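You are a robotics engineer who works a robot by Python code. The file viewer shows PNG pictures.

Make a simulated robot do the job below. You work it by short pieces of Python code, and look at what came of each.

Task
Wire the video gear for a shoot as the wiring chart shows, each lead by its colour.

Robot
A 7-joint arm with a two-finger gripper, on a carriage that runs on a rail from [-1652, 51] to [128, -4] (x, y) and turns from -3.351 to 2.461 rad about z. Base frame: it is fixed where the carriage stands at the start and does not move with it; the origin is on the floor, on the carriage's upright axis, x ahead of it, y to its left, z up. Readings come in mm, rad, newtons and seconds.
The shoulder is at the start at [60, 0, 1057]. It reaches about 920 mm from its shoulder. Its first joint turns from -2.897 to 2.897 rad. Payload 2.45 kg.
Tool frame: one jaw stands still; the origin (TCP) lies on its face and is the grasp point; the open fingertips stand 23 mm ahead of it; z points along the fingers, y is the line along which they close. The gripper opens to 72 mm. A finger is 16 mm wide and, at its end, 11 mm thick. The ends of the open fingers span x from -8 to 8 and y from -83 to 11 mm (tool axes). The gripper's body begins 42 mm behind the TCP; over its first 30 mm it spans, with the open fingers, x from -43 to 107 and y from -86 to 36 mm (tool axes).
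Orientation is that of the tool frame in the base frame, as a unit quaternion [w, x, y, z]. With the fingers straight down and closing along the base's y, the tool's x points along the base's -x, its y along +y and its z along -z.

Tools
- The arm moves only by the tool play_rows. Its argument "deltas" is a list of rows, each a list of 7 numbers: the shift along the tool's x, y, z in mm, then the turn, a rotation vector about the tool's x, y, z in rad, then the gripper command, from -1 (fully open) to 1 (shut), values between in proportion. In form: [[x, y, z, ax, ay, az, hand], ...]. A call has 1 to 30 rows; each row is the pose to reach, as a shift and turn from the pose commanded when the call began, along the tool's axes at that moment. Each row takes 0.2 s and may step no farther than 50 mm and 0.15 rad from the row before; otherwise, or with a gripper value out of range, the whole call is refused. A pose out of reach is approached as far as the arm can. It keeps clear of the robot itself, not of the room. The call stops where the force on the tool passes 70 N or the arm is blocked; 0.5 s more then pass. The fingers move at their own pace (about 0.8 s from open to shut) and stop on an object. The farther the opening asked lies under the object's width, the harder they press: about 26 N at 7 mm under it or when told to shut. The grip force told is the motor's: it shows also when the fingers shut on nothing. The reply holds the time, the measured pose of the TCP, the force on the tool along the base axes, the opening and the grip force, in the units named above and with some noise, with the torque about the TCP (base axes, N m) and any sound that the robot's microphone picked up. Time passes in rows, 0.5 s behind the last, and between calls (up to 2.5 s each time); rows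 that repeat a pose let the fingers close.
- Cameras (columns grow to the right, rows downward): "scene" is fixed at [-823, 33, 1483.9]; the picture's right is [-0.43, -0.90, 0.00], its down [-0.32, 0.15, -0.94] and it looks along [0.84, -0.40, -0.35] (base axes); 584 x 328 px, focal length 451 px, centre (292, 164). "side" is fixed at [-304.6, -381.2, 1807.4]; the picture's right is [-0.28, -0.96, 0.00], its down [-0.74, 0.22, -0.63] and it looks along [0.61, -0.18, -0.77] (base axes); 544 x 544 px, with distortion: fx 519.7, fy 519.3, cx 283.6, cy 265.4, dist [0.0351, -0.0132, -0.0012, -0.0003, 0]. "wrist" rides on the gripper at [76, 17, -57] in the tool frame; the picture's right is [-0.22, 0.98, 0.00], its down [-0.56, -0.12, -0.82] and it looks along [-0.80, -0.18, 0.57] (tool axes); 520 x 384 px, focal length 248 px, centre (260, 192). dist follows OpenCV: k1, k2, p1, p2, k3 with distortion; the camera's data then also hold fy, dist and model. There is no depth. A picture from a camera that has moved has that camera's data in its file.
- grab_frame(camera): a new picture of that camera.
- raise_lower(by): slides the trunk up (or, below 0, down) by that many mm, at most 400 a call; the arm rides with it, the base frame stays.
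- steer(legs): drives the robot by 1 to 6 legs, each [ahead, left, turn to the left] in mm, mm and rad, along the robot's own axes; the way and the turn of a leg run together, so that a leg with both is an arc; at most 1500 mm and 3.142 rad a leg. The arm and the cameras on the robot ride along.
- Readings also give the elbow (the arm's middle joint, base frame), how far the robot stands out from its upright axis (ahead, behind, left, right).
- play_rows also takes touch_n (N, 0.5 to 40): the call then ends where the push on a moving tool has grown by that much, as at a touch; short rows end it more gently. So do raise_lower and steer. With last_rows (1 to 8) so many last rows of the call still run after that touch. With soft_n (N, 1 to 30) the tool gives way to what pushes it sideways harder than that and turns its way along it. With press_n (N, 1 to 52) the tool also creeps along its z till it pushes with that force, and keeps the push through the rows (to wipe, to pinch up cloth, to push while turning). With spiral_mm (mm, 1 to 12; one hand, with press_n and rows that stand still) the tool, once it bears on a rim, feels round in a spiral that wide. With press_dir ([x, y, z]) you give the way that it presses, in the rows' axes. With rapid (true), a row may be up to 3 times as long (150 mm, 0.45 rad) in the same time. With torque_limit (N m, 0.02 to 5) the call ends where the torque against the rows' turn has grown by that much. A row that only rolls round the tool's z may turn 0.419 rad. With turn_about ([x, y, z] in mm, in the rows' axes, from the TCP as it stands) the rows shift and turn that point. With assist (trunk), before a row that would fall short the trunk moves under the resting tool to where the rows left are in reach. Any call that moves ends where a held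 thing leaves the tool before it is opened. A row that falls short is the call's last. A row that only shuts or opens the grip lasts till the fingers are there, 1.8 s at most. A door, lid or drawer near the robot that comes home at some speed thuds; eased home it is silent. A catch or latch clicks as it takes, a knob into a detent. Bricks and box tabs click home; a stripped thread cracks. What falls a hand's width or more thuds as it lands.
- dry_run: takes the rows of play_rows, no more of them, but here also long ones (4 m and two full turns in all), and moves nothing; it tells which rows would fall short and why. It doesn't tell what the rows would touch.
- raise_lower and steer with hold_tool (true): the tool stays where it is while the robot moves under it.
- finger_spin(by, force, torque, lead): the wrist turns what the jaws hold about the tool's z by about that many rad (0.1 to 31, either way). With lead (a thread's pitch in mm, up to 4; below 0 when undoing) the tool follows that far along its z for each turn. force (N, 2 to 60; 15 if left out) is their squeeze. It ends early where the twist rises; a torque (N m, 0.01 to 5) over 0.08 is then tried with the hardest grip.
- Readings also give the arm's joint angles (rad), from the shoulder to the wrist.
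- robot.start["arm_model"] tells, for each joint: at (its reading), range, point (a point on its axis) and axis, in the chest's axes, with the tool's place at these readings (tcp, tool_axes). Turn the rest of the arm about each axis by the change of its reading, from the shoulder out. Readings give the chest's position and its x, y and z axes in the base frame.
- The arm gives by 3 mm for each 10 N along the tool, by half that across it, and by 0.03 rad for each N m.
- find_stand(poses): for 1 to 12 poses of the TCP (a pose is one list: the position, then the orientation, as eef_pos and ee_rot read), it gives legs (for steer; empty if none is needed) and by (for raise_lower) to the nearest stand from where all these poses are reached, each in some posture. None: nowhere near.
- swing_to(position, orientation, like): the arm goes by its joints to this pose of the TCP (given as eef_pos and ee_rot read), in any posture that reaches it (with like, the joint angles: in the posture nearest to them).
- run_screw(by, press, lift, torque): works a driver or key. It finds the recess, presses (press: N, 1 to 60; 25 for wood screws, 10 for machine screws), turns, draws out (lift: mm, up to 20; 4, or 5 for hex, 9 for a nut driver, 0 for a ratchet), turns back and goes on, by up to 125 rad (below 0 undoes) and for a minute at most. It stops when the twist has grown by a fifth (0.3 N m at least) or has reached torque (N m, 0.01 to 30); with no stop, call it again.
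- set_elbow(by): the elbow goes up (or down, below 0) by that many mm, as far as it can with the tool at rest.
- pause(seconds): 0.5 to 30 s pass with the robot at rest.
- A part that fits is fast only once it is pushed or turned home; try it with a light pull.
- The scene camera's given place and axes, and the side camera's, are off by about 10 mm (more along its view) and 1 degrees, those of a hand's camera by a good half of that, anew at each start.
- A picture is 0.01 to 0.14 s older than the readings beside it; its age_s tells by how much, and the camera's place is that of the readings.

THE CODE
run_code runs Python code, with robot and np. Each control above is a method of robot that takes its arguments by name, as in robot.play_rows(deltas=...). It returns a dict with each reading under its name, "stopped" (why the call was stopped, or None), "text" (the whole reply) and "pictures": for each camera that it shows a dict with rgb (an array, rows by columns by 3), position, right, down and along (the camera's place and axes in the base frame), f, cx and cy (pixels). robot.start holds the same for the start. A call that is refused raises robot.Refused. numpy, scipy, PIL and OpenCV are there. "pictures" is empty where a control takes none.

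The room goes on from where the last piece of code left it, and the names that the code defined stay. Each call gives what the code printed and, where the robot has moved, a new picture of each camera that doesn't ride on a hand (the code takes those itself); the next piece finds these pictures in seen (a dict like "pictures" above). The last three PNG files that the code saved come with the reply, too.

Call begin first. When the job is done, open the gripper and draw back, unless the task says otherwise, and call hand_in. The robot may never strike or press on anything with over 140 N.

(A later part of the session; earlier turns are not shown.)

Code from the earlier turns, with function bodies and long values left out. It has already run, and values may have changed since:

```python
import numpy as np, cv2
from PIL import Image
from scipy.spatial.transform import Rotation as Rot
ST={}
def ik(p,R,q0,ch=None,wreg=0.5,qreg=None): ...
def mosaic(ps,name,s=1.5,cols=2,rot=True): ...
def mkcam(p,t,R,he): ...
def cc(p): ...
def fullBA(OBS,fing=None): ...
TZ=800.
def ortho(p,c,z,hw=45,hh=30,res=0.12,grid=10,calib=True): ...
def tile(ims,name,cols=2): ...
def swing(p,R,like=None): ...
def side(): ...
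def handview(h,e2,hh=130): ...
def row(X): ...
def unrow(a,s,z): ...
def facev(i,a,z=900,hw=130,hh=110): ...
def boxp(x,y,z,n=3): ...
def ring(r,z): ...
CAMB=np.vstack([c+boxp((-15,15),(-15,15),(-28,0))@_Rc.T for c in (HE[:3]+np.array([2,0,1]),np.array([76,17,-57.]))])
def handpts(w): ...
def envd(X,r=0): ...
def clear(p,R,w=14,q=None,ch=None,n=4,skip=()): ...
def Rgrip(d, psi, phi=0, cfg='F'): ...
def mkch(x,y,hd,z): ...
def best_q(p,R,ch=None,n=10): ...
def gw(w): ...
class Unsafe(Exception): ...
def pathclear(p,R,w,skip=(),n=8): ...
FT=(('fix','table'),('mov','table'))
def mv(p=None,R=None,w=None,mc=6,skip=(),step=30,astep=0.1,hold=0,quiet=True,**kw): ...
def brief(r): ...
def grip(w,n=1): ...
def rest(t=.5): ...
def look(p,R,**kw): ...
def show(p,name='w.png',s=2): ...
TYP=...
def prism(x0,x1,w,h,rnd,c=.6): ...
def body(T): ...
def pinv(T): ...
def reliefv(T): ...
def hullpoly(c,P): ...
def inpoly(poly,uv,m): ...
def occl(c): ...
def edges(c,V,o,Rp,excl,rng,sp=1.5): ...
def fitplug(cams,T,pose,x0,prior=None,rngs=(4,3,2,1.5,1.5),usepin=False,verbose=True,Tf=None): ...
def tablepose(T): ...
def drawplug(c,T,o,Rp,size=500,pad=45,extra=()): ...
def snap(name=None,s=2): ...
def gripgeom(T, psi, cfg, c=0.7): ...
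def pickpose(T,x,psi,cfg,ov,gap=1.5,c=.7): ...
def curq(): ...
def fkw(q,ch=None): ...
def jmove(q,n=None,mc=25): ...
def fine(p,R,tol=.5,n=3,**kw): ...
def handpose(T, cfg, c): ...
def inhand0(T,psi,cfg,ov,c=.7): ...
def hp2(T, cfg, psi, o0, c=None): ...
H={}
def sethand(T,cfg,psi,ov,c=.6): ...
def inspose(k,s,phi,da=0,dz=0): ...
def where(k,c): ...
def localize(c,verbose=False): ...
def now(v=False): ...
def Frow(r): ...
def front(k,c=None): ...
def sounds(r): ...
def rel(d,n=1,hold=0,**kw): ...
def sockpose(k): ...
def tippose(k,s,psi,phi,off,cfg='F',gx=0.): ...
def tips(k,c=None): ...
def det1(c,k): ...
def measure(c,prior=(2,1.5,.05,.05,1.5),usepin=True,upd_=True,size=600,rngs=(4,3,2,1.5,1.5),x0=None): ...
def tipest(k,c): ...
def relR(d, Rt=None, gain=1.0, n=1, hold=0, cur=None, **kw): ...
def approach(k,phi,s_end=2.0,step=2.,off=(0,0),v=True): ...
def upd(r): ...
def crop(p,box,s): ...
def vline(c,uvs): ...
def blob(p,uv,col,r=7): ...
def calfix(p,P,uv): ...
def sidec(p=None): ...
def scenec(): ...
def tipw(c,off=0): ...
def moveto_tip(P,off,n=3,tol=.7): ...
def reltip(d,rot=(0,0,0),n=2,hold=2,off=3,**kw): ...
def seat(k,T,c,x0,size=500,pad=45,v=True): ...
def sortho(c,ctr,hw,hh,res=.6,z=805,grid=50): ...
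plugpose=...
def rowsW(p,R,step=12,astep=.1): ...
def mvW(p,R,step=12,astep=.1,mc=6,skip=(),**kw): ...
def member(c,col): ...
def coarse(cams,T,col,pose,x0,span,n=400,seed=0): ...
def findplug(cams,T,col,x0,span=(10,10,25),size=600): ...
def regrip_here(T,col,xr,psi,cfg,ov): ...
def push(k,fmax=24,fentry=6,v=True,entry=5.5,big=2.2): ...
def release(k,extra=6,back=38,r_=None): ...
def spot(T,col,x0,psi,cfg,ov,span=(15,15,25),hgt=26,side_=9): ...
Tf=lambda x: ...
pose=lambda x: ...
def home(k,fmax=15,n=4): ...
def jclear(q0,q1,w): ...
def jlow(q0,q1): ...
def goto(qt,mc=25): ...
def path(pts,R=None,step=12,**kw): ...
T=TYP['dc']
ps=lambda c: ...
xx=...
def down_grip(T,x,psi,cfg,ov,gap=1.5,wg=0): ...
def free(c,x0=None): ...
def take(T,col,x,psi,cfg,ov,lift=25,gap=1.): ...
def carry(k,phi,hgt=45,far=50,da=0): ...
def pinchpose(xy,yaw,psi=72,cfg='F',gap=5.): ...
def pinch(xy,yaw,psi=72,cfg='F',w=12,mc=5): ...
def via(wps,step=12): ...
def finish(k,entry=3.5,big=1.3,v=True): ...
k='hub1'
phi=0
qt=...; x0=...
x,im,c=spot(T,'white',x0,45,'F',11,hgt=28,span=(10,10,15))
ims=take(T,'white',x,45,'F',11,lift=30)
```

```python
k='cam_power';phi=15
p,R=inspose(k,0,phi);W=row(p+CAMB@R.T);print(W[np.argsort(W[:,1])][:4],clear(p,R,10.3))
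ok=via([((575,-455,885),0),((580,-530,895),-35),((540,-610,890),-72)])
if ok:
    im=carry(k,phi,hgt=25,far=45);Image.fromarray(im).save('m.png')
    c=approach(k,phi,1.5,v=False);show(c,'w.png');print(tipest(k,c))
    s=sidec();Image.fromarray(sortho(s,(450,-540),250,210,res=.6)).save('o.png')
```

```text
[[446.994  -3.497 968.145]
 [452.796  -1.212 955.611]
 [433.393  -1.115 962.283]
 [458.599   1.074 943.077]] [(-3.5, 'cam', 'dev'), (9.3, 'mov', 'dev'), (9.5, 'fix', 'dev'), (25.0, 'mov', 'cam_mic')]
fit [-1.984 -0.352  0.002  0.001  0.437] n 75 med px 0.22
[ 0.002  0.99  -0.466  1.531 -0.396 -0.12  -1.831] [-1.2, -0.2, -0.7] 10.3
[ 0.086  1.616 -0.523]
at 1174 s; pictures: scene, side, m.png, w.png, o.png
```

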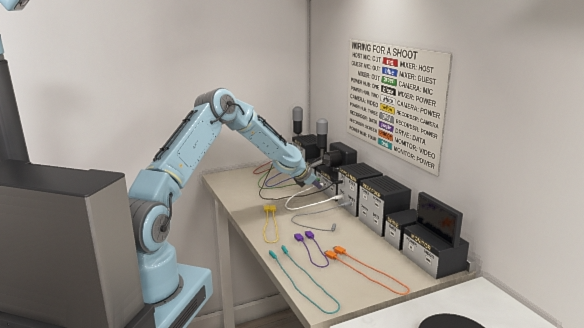

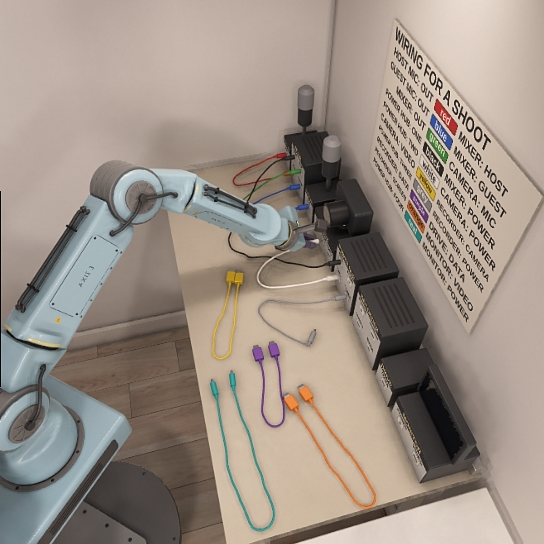

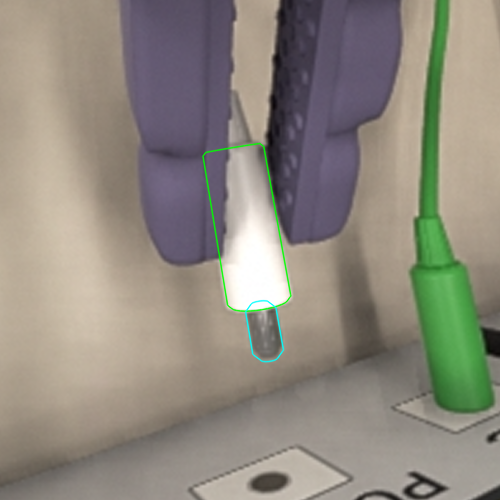

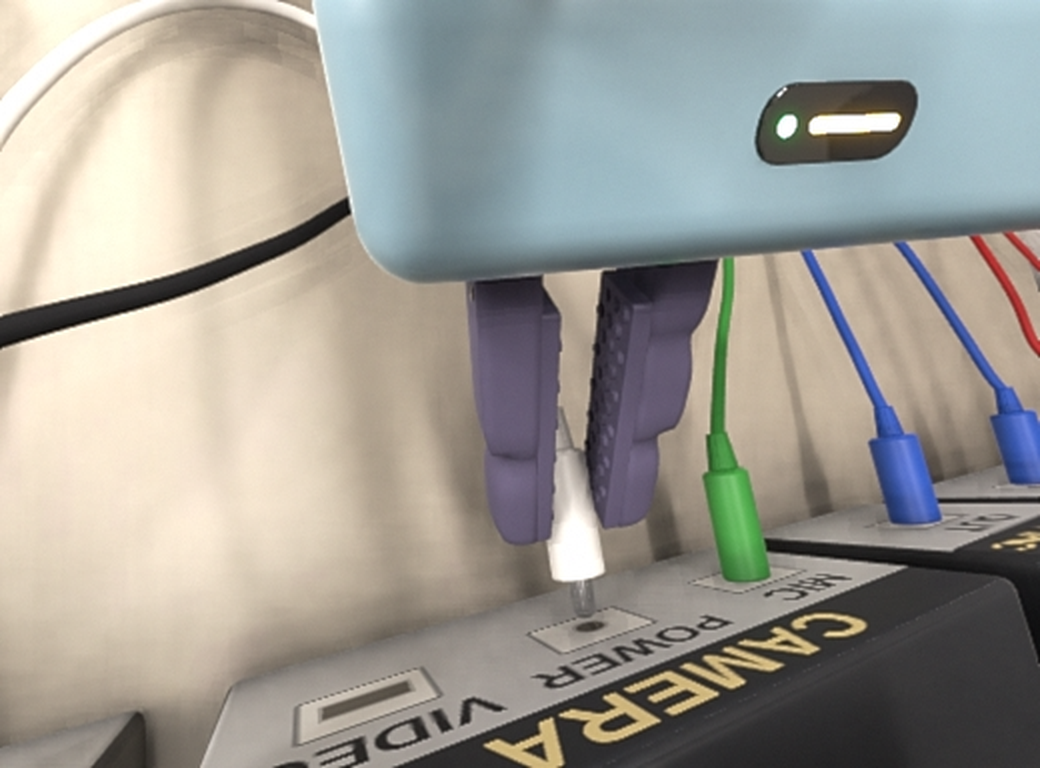

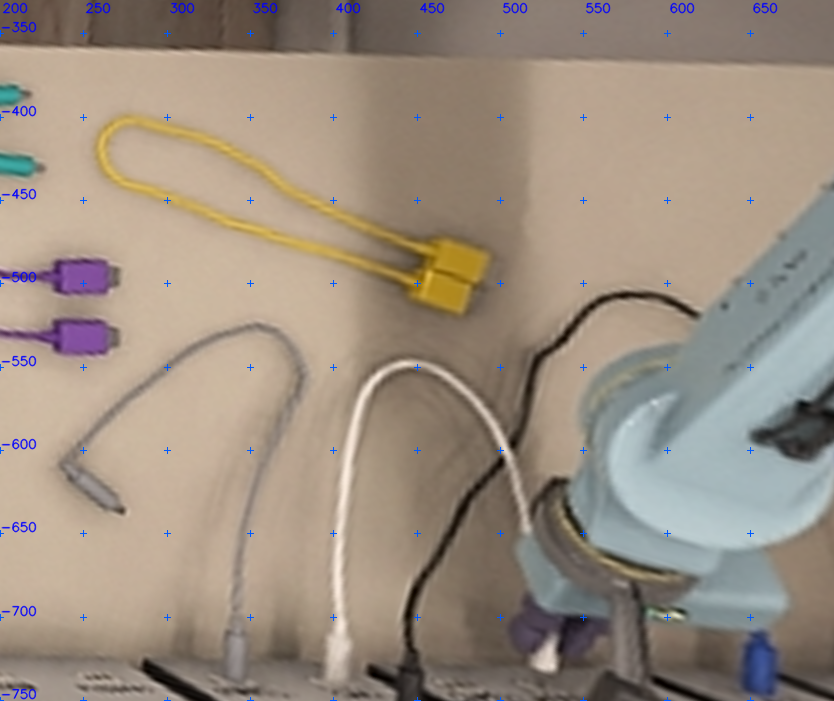

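```python
if finish(k):
    mv(ST['p']+[-10,45,60]);print(curq())
    T=TYP['hdmi'];x0=[490,-491,-17];p,R=pickpose(T,x0,45,'F',11);qt,e=ik(p+[0,0,70],R,np.array([.2,.7,-.2,1.8,-1.3,-.8,-2.0]));print(qt,e);goto(qt)
    mv(p+[0,0,35]+R[:,1]*22,R,w=50,step=10);c=now();show(c);Image.fromarray(ortho(c,(470,-495),810,45,35,.1,10,calib=False)).save('o.png')
```

```text
[-0.204 -0.181 -1.601] [ 0.473  0.245 -0.26 ] 10.3 []
  [ 0.446 -1.037 -0.679] [0.135 0.815 0.06 ] 10.3 []
  [ 0.431 -1.793 -0.591] [ 0.473  1.225 -0.1  ] 10.3 []
  [ 0.469 -2.888 -1.371] [2.356 3.114 0.12 ] 10.3 []
  [ 0.432 -3.827 -0.5  ] [ 0.536  4.699 -0.41 ] 10.3 []
  [ 0.429 -4.232 -0.464] [0.899 6.26  0.15 ] 10.3 []
  [ 0.442 -6.152 -1.268] [-0.255  8.006  0.62 ] 10.3 []
  [ 0.513 -5.649 -1.389] [-1.051  9.162  0.04 ] 10.3 []
  [-0.123 -7.048 -0.513] [-0.064 11.884  0.31 ] 10.3 []
  [-0.113 -8.205 -0.568] [ 0.041  9.446 -0.03 ] 10.3 []
  SOUND 1181.9 heard: snap
  [  0.547 -10.433  -0.397] [-0.405  8.982  0.15 ] 10.3 ['heard: snap']
  [  0.5   -10.485  -0.15 ] [-0.462 10.511  0.14 ] 10.3 []
  [  0.538 -10.493  -0.179] [-1.09  12.062  0.77 ] 10.3 []
snap [-1.09  12.062  0.77 ]
  home [  0.377 -10.703  -0.855] [-1.003 16.087  0.53 ]
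depth [  0.377 -10.703  -0.855]
[-0.044  0.744 -0.468  1.726 -0.485 -0.058 -1.854]
[ 0.236  0.648 -0.248  2.078 -1.134 -0.852 -2.257] 0.001081552356047347
jmove (62.3, 'cam', 'dev') [ 0.236  0.648 -0.246  2.079 -1.129 -0.853 -2.26 ]
at 1193 s; pictures: scene, side, a.png, w.png, o.png
```

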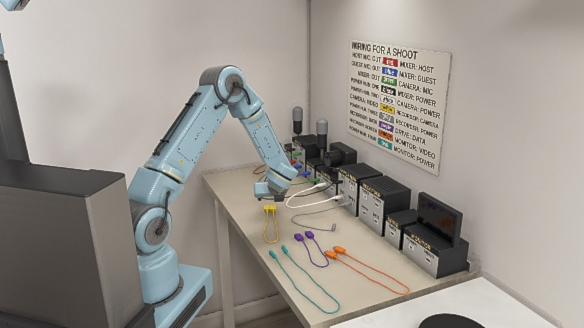

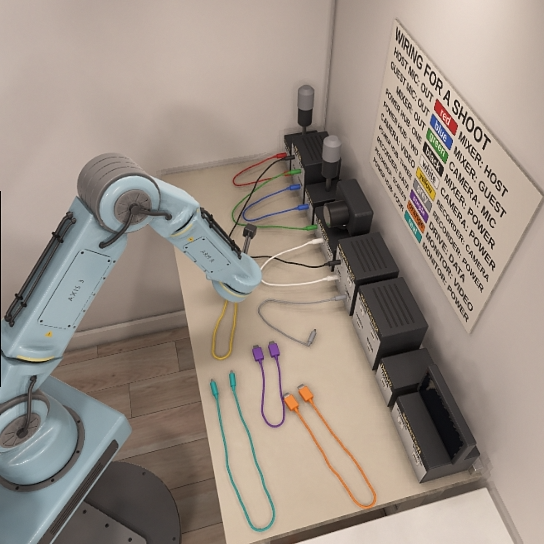

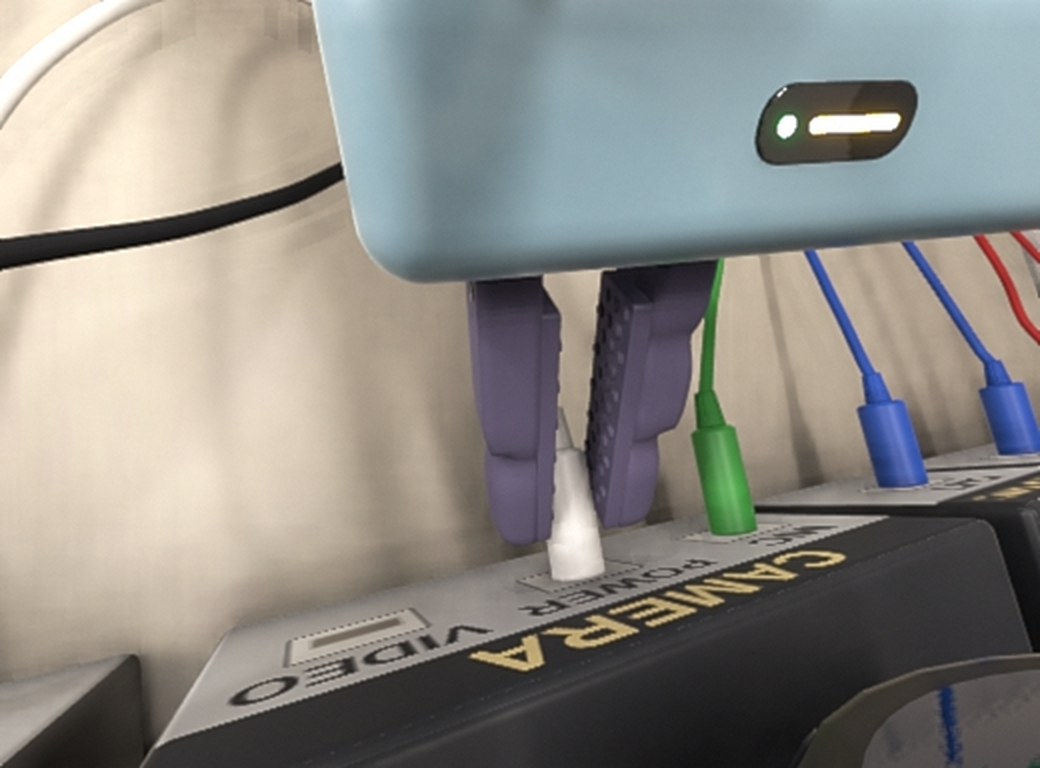

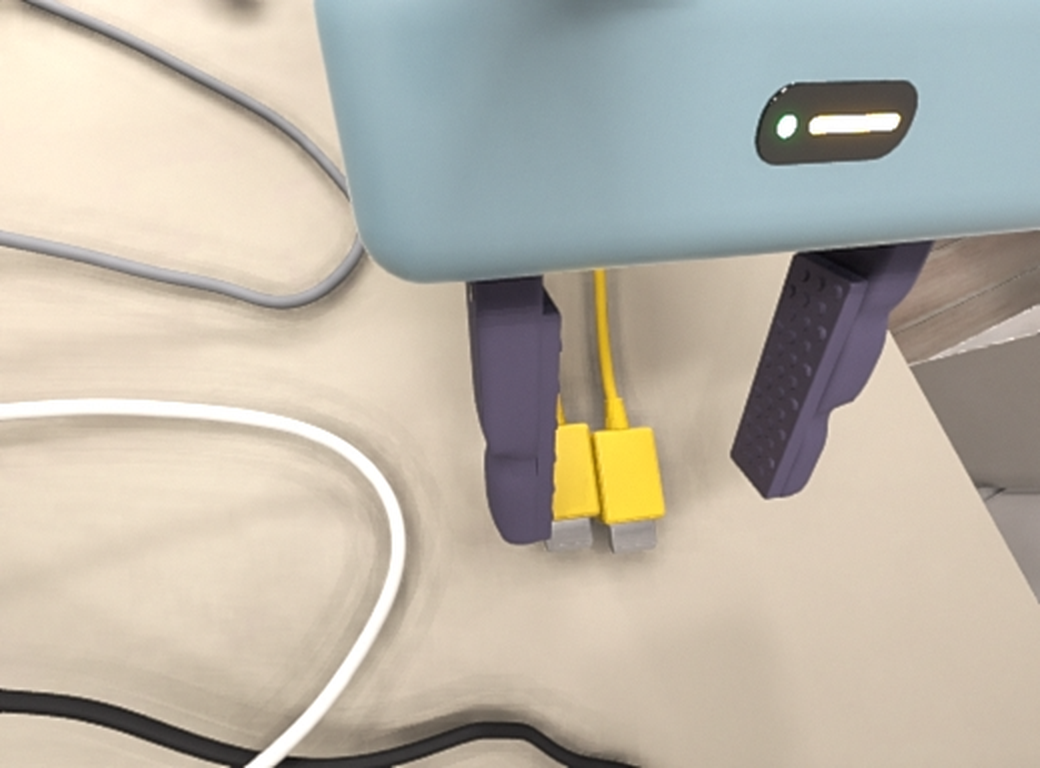

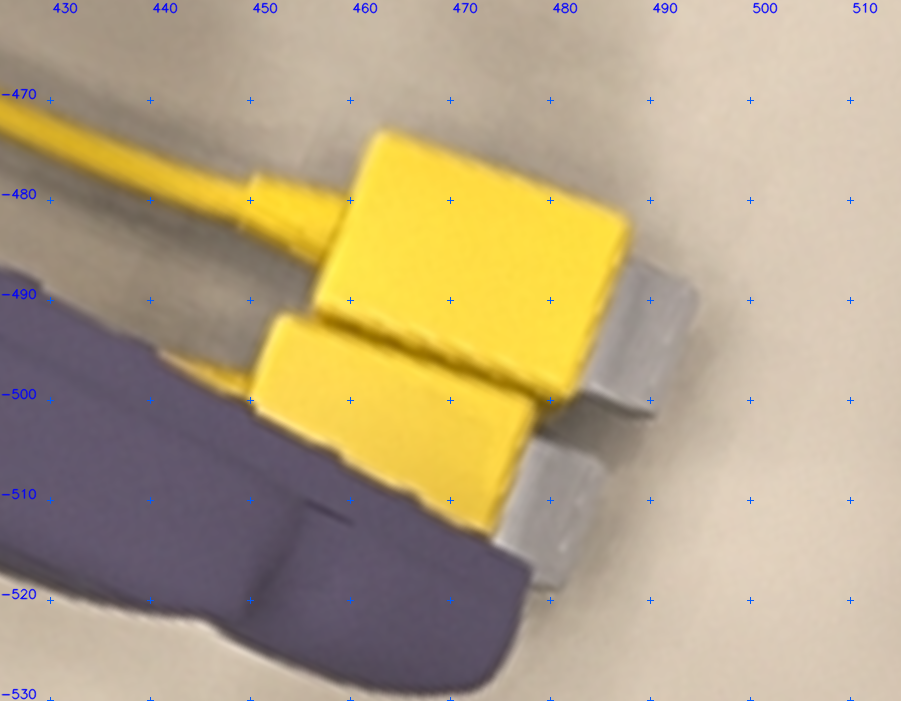

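```python
p,R=pinchpose((424,-471),-23);mv(p+[0,0,40],R,w=9,step=8,astep=.07);c0=now()
Image.fromarray(ortho(c0,(440,-480),804,55,35,.12,10,calib=False)).save('o.png');show(c0)
```

```text
at 1195 s; pictures: scene, side, o.png, w.png
```

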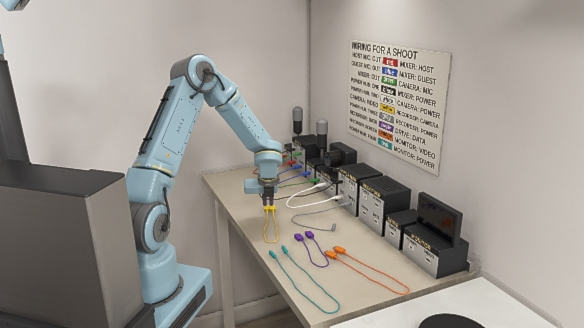

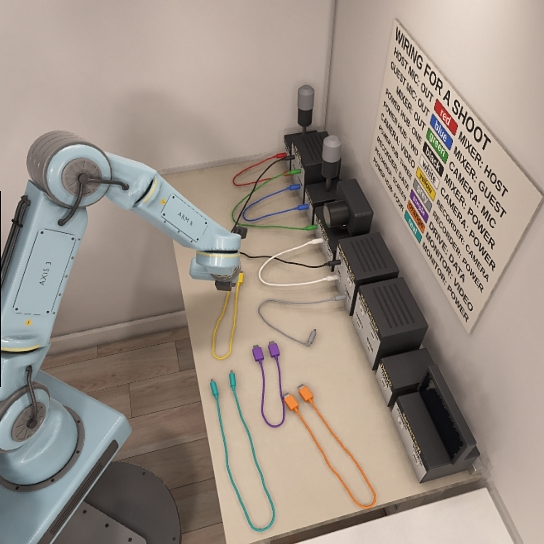

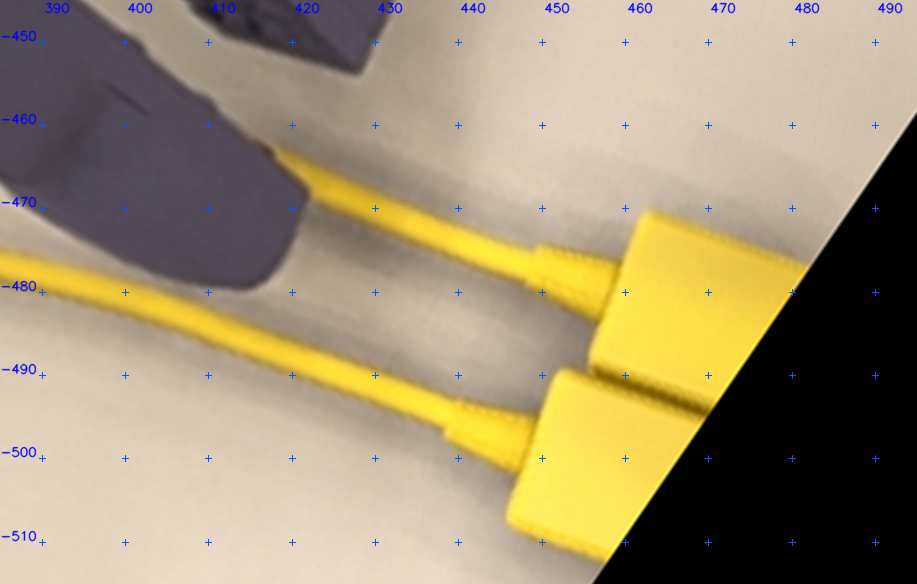

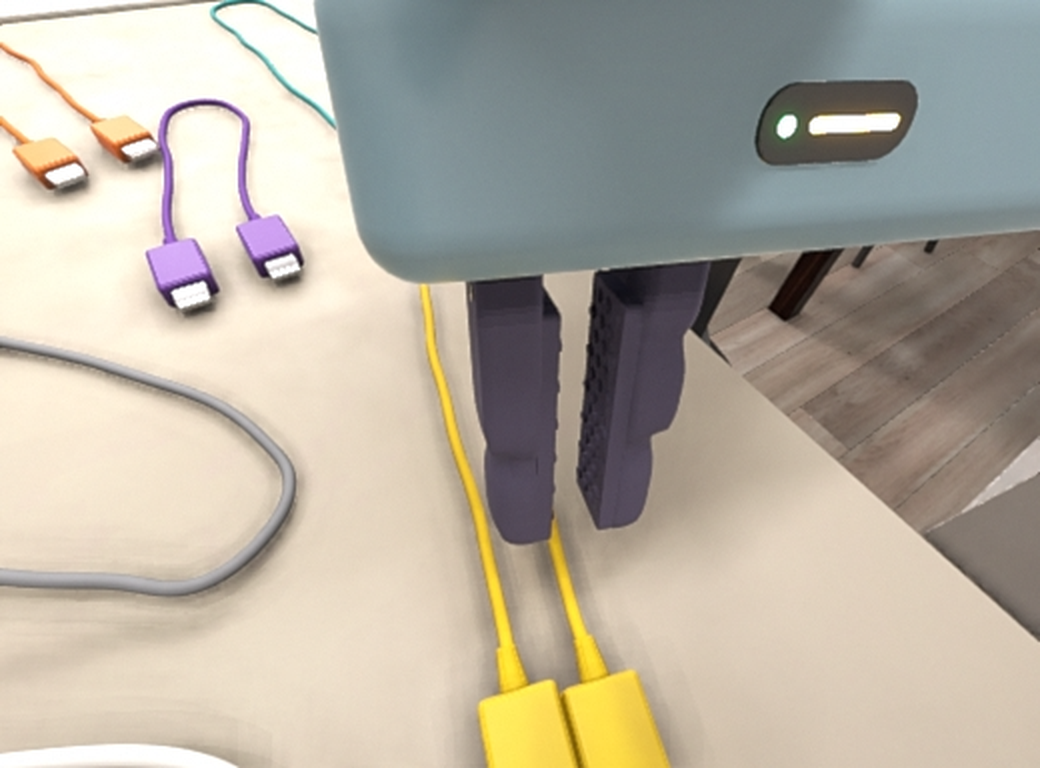

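```python
c1=pinch((428,-469.7),-22,w=10);assert 2<ST['r']['gripper_width']<5
mv(ST['p']+[0,0,1.5],skip=FT);r=path([ST['p']+[-8,15,0],ST['p']+[-8,45,0]],step=4,skip=FT);rest(1)
grip(11);rel(ST['R'][:,1]*2);mv(ST['p']+[0,0,40],skip=FT,step=8)
x0=[478,-478,-45];p,R=pickpose(T,x0,45,'F',11);mv(p+[0,0,45]+R[:,1]*22,R,w=50,step=10);c=now();show(c);Image.fromarray(ortho(c,(460,-480),810,55,45,.12,10,calib=False)).save('o.png')
```

```text
t=1199.9 p=[427.2, -473.3, 825.2] F=[-0.6, -0.5, 0.1] M=[0.01, 0.02, 0.03] w=8.8 gf=0.0 stopped in row 10: the force on the tool changed by as much as was asked; the commanded pose now lies on the row's line, as far along as the tool got
touch [ 2.038 -0.326  0.578]
w 2.7
t=1207.8 p=[415.1, -429.7, 866.1] F=[-0.2, 0.3, 0.0] M=[-0.04, 0.02, 0.03] w=10.7 gf=0.1
t=1209.6 p=[431.7, -481.3, 865.3] F=[-1.1, 0.0, -0.3] M=[0.0, 0.01, 0.0] w=49.6 gf=0.2
at 1210 s; pictures: scene, side, w.png, o.png
```

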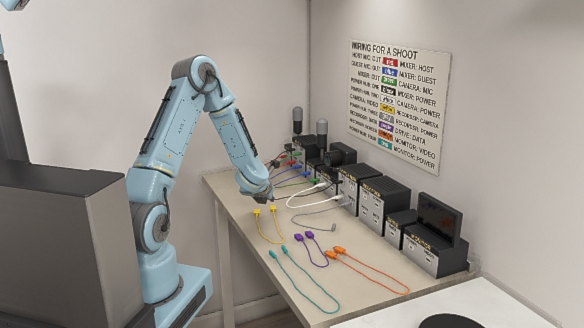

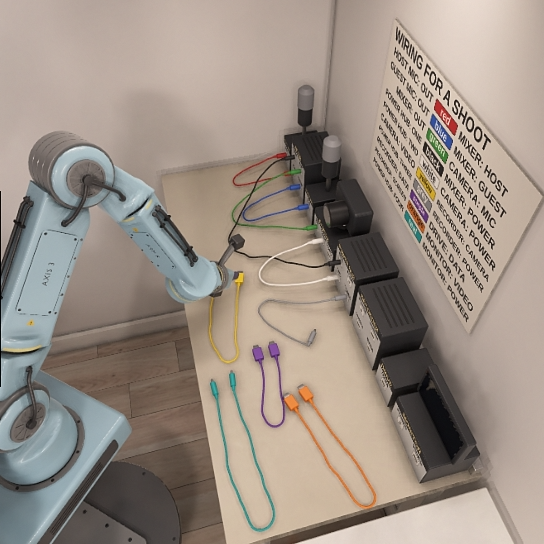

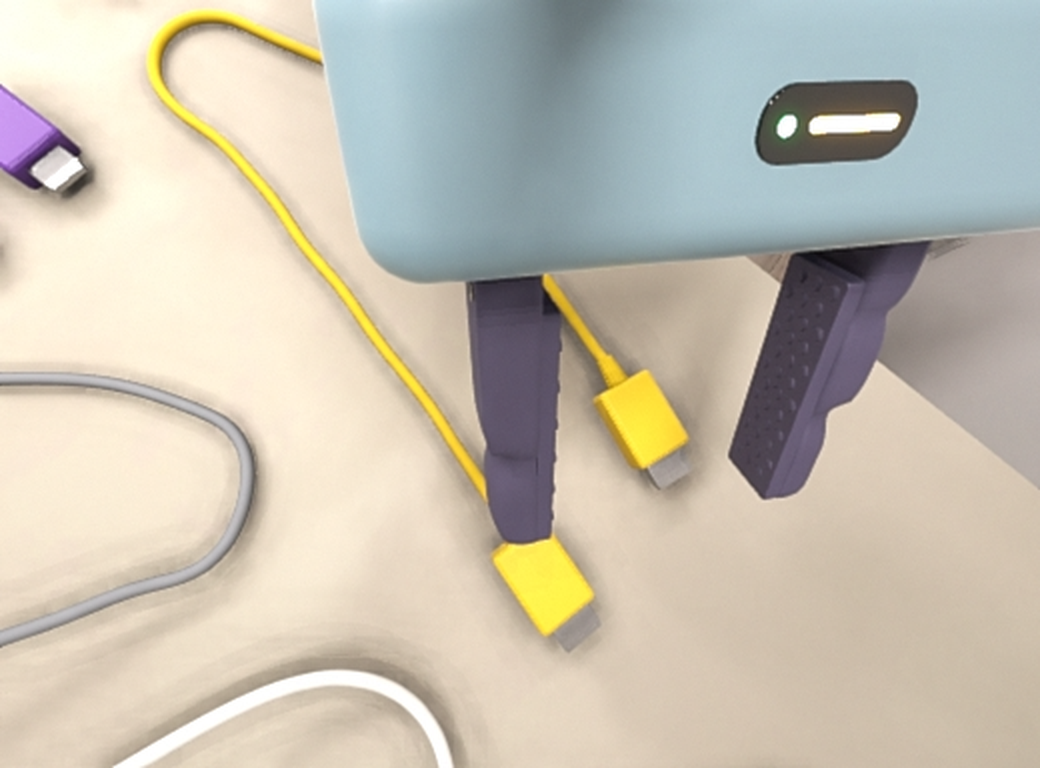

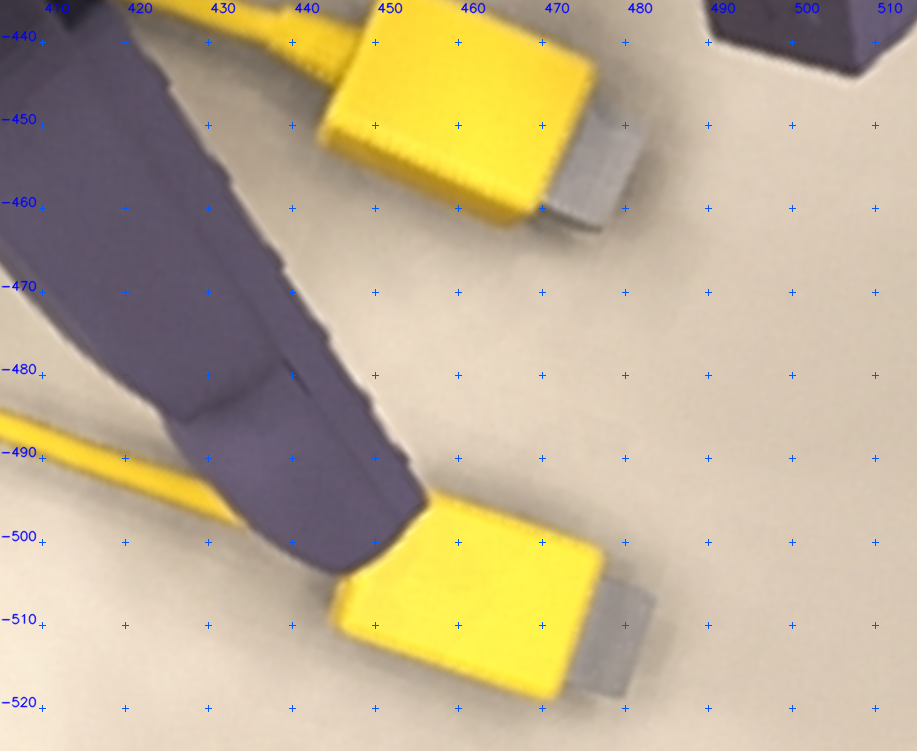

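```python
cs=[c];xo=[473,-451.5,-22]
d=np.array([np.cos(np.radians(-22)),np.sin(np.radians(-22)),0]);ctr=np.array([462,-447,805.])
for psi_,ph_,dist in ((45,0,52),(50,38,55),(50,-38,55),(80,0,50)):
    R=Rgrip(d,psi_,ph_,'F');camd=R@np.array([-.80,-.18,.57]);cam=R@np.array([76,17,-57.])
    # put the plug on the ray through the gap between the open fingers
    v=np.array([6,-25,32.])-np.array([76,17,-57.]);v/=np.linalg.norm(v);P=ctr-R@(np.array([76,17,-57.])+v*(110+dist))
    mvW(P,R,step=10,mc=15);rest();cs.append(now())
mosaic(cs[1:],'w.png',1.3)
def Tf(x): return dict(TYP['hdmi'],w=x[3],h=x[4],L=x[5])
def pose(x): return np.array([x[0],x[1],TZ+x[4]/2+x[6]]),Rot.from_euler('z',x[2],degrees=True).as_matrix()
xx=fitplug(cs,T,pose,xo+[20,10,28,0],prior=[5,5,5,3,3,3,.3],Tf=Tf,rngs=(4,3,2,1.5,1.5,1.5))
tile([drawplug(c_,Tf(xx),*pose(xx),size=400,pad=28) for c_ in cs],'m.png',3)
```

```text
Traceback (most recent call last):
  File "code147", line 7, in <module>
    mvW(P,R,step=10,mc=15);rest();cs.append(now())
    ~~~^^^^^^^^^^^^^^^^^^^
  File "code73", line 11, in mvW
    if wc[0]<mc: raise Unsafe(str(wc))
                 ^^^^^^^^^^^^^^^^^^^^^
Unsafe: (4.4, 'fix', 'table')
at 1211 s; pictures: scene, side
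```

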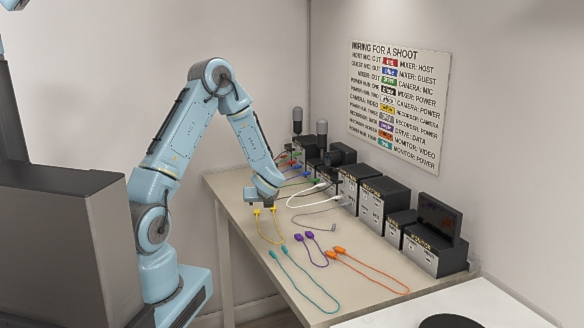

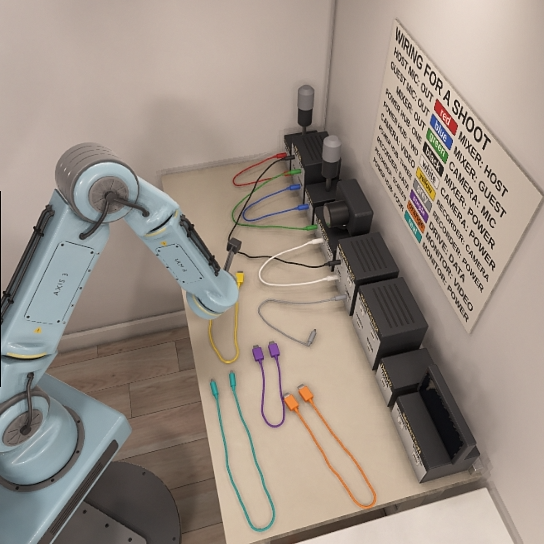

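```python
def viewpose(ctr,yaw,psi_,ph_,zc=35):
    d=np.array([np.cos(np.radians(yaw)),np.sin(np.radians(yaw)),0]);R=Rgrip(d,psi_,ph_,'F');cam=np.array([76,17,-57.]);v=np.array([6,-25,32.])-cam;v/=np.linalg.norm(v)
    for dist in range(130,300,5):
        P=ctr-R@(cam+v*dist)
        if clear(P,R,50,n=1)[0][0]>zc: return P,R
for psi_,ph_ in ((55,25),(80,0),(55,-38)):
    P,R=viewpose(ctr,-22,psi_,ph_);mv(P,R,step=12,mc=20);rest();cs.append(now())
mosaic(cs[1:],'w.png',1.3)
def Tf(x): return dict(TYP['hdmi'],w=x[3],h=x[4],L=x[5])
def pose(x): return np.array([x[0],x[1],TZ+x[4]/2+x[6]]),Rot.from_euler('z',x[2],degrees=True).as_matrix()
xx=fitplug(cs,T,pose,xo+[20,10,28,0],prior=[5,5,5,3,3,3,.3],Tf=Tf,rngs=(4,3,2,1.5,1.5,1.5))
tile([drawplug(c_,Tf(xx),*pose(xx),size=400,pad=28) for c_ in cs],'m.png',3)
```

```text
fit [ 473.295 -451.298  -24.018   19.514   11.007   27.472   -0.334] n 455 med px 0.25
at 1218 s; pictures: scene, side, w.png, m.png
```

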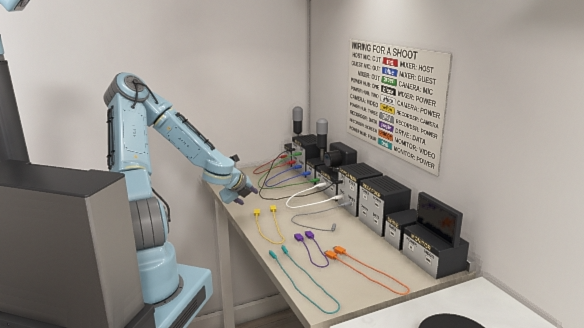

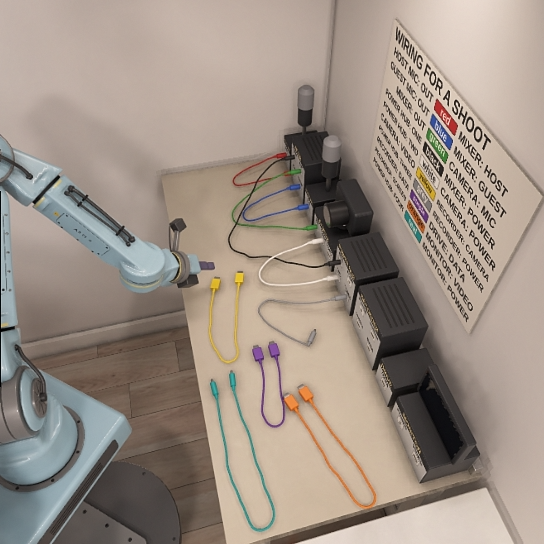

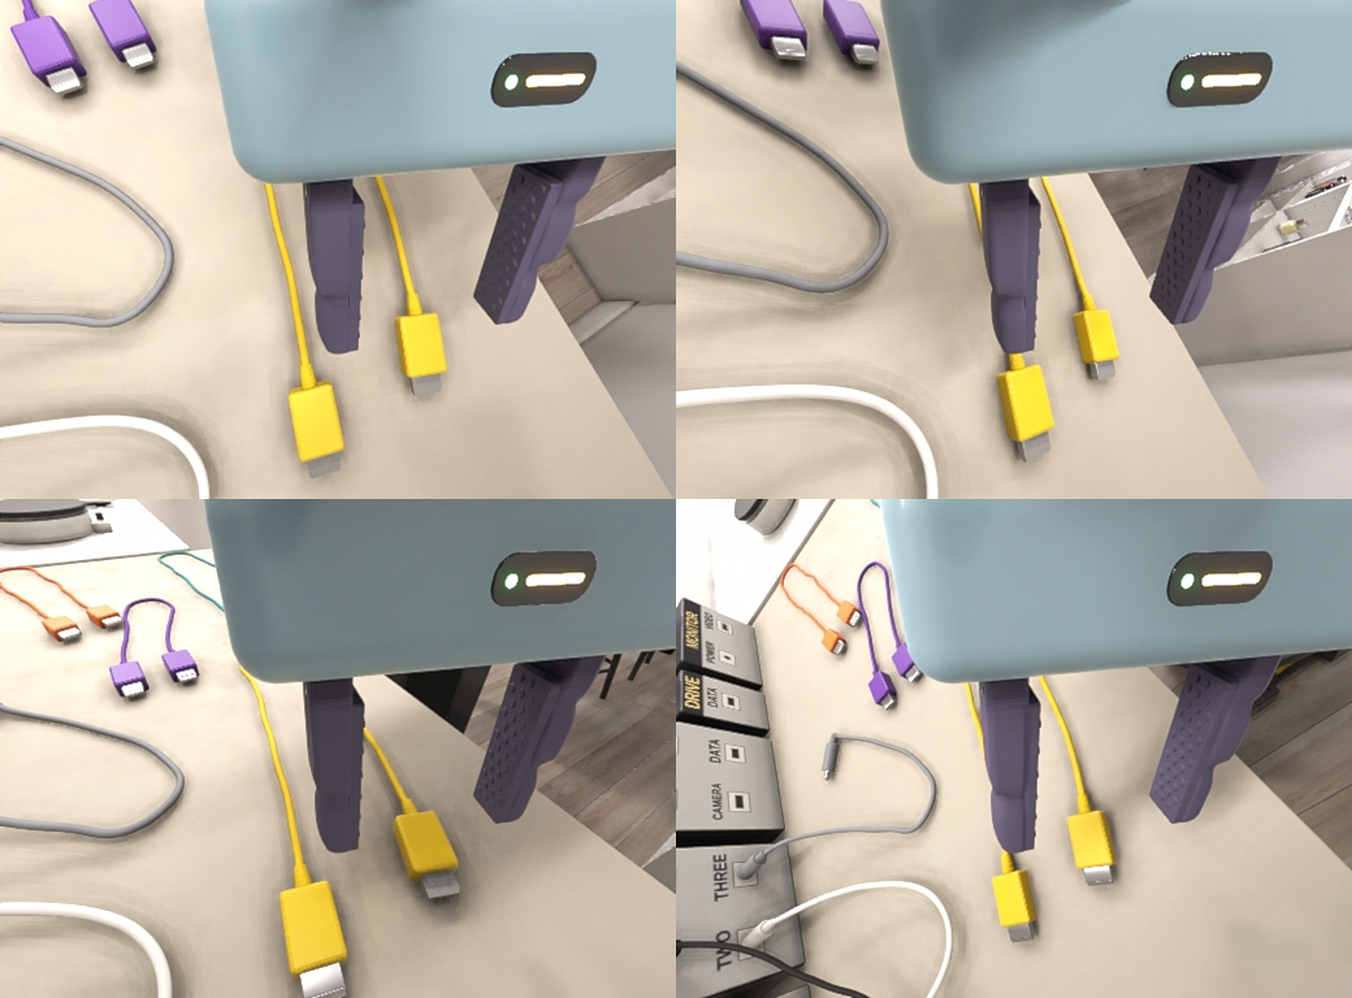

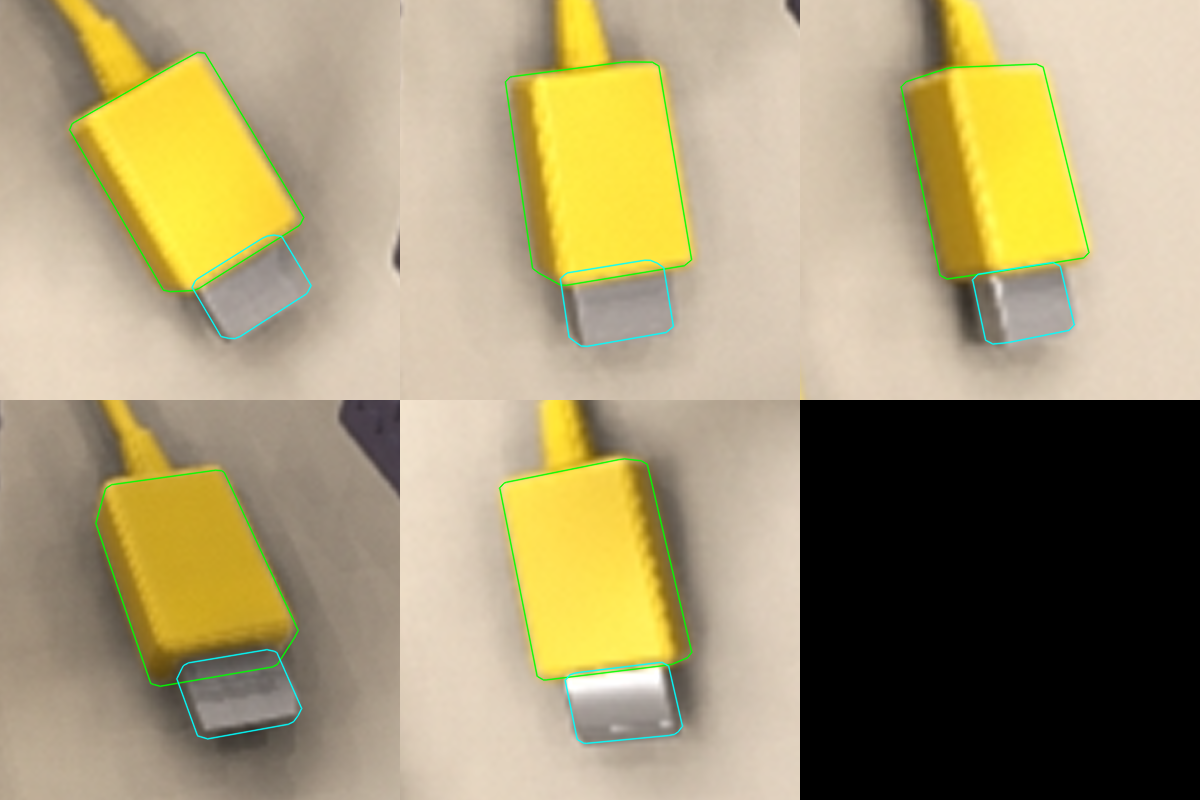

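```python
TYP['hdmi'].update(w=20.,h=10.5,L=28.);TYP['usb'].update(w=18.,h=10.5,L=28.)
T=TYP['dc'];x0=[268,-633,-42];p,R=pickpose(T,x0,45,'F',11);qt,e=ik(p+[0,0,90],R,np.array([.6,.7,-.2,1.9,-1.0,-.8,-2.2]));print(qt,e)
mv(ST['p']+[0,0,40],w=18);goto(qt)
x,im,c=spot(T,'grey',x0,45,'F',11,hgt=28,span=(10,10,15));show(c)
ims=take(T,'grey',x,45,'F',11,lift=14)
if ims: tile([im]+ims,'m.png',3)
print(curq())
```

```text
[ 0.65   0.675 -0.286  1.912 -1.283 -0.86  -2.038] 0.0008832505494111159
jmove (81.5, 'mov', 'table') [-0.079  0.51  -0.763  2.36  -0.871 -0.873 -2.318]
jmove (55.3, 'cam', 'dev') [ 0.641  0.675 -0.298  1.909 -1.286 -0.867 -2.028]
coarse [ 264.338 -628.105  -31.972] 0.68
fit [ 264.409 -628.946  -37.755] n 62 med px 0.19
t=1232.4 p=[234.9, -615.5, 822.1] F=[0.3, -0.5, 0.4] M=[-0.02, 0.0, 0.01] w=17.7 gf=0.1 stopped in row 10: the force on the tool changed by as much as was asked; the commanded pose now lies on the row's line, as far along as the tool got
touch [ 0.112 -0.772 -0.781] True [0.3, -0.5, 0.4]
t=1232.9 p=[234.9, -615.5, 822.1] F=[0.5, -0.2, -0.7] M=[0.0, 0.01, -0.02] w=10.3 gf=26.2 mean force: [-0.15, 0.0, 0.36]
fit [-0.804 -0.35   0.001  0.     0.212] n 80 med px 0.31
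fit [-0.272 -0.251  0.002  0.    -0.126] n 80 med px 0.15
free [-0.535 -0.736  2.16   6.706  1.356] w 10.3
[ 0.689  0.836 -0.265  1.892 -1.157 -0.944 -2.22 ]
at 1234 s; pictures: scene, side, w.png, m.png
```

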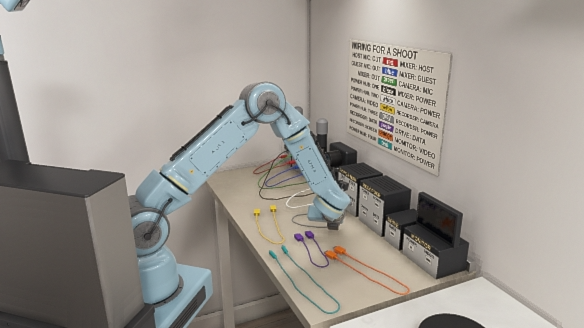

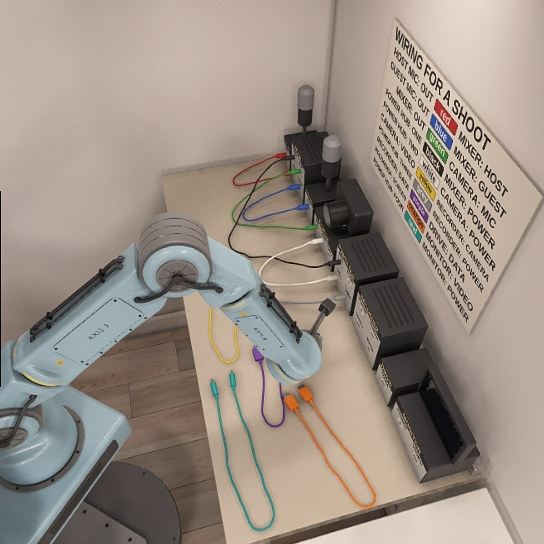

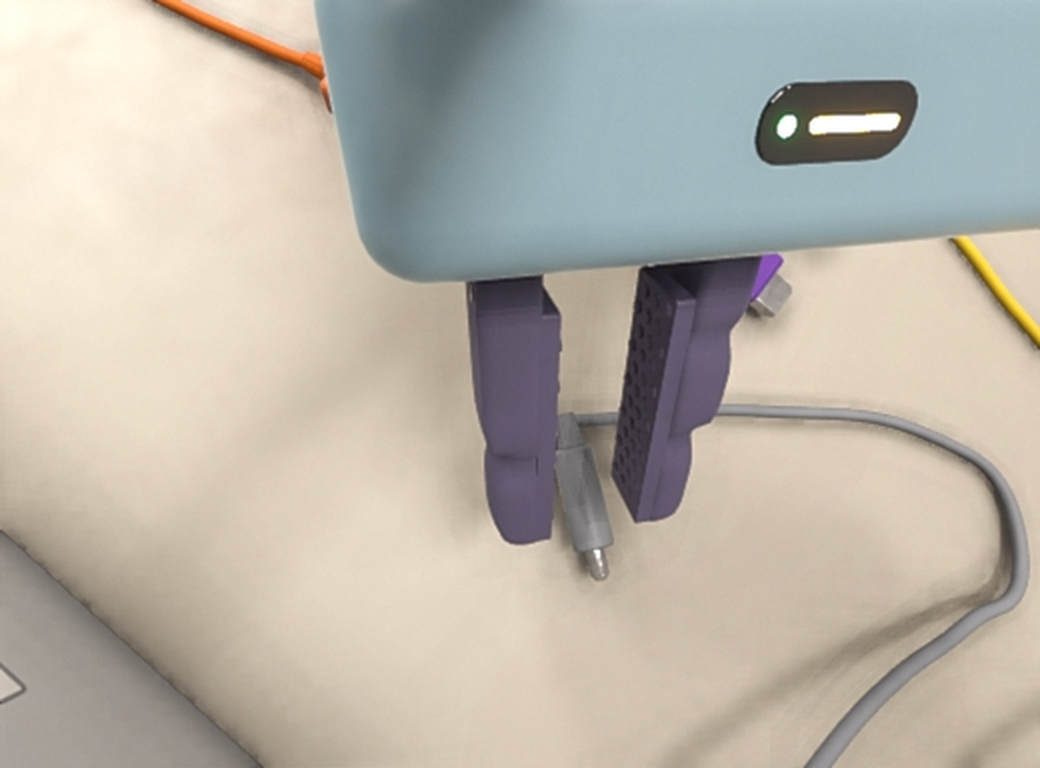

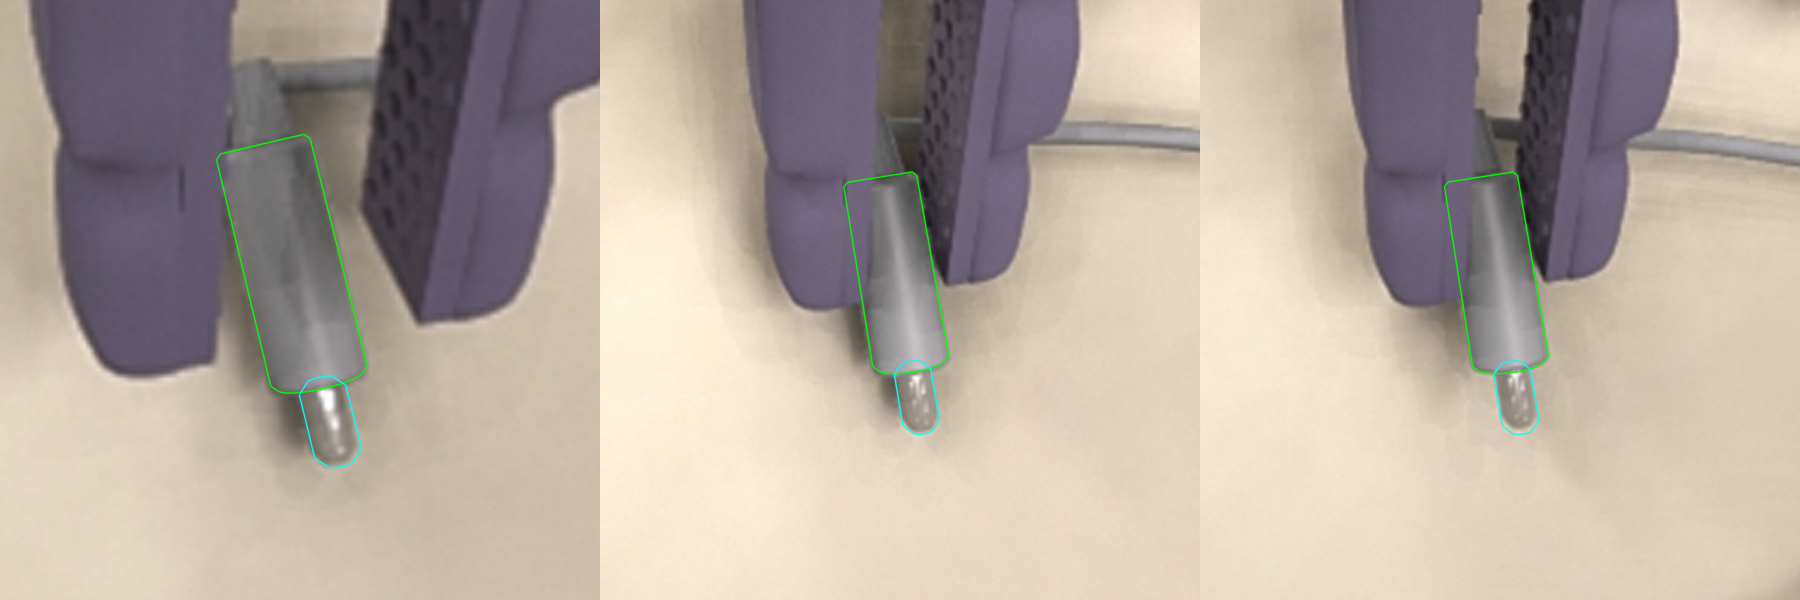

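```python
def putdown(x,extra=6):
    T=H['T'];p,R=plugpose([x[0],x[1],TZ+T['h']/2],x[2]);r=mvW(p+[0,0,14],R,step=8,astep=.07,touch_n=3.5,skip=FT)
    if r['stopped']: return False
    r=mv(ST['p']+[0,0,-17],step=2,touch_n=2.5,skip=FT);print('put',now()['tp']-p)
    grip(T['w']+extra);rel(ST['R'][:,1]*2+[0,0,.8],1);rel([0,0,14],3);mv(ST['p']+[0,0,30],skip=FT,step=10);return True
putdown([178,-648,-105]);c=now();show(c)
x,im=findplug([c],T,'grey',[178,-648,-105],(15,15,25));xg=x
T=TYP['hdmi'];x0=[474.5,-509.5,-18];p,R=pickpose(T,x0,45,'F',11);qt,e=ik(p+[0,0,80],R,np.array([.2,.7,-.2,1.8,-1.3,-.8,-2.0]));print(qt,e)
mv(ST['p']+[0,20,50]);goto(qt)
x,im,c=spot(T,'yellow',x0,45,'F',11,hgt=28,span=(8,8,10));Image.fromarray(im).save('m.png')
s=sidec();Image.fromarray(sortho(s,(300,-540),250,210,res=.6)).save('o.png')
```

```text
t=1240.2 p=[183.6, -614.2, 821.8] F=[0.5, -0.6, 0.3] M=[-0.03, 0.06, 0.0] w=10.3 gf=25.6 stopped in row 9: the force on the tool changed by as much as was asked; the commanded pose now lies on the row's line, as far along as the tool got
put [ 1.859  0.164 -0.539]
coarse [ 180.092 -647.146  -95.81 ] 0.11
fit [ 179.845 -647.24  -107.96 ] n 28 med px 0.25
[ 0.279  0.637 -0.253  2.041 -1.21  -0.86  -2.186] 0.0007607959560434575
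jmove (79.1, 'fix', 'hub1') [ 0.276  0.639 -0.253  2.042 -1.201 -0.86  -2.19 ]
coarse [ 475.49  -509.419  -18.192] 0.95
fit [ 475.643 -509.739  -18.842] n 90 med px 0.19
at 1250 s; pictures: scene, side, w.png, m.png, o.png
```

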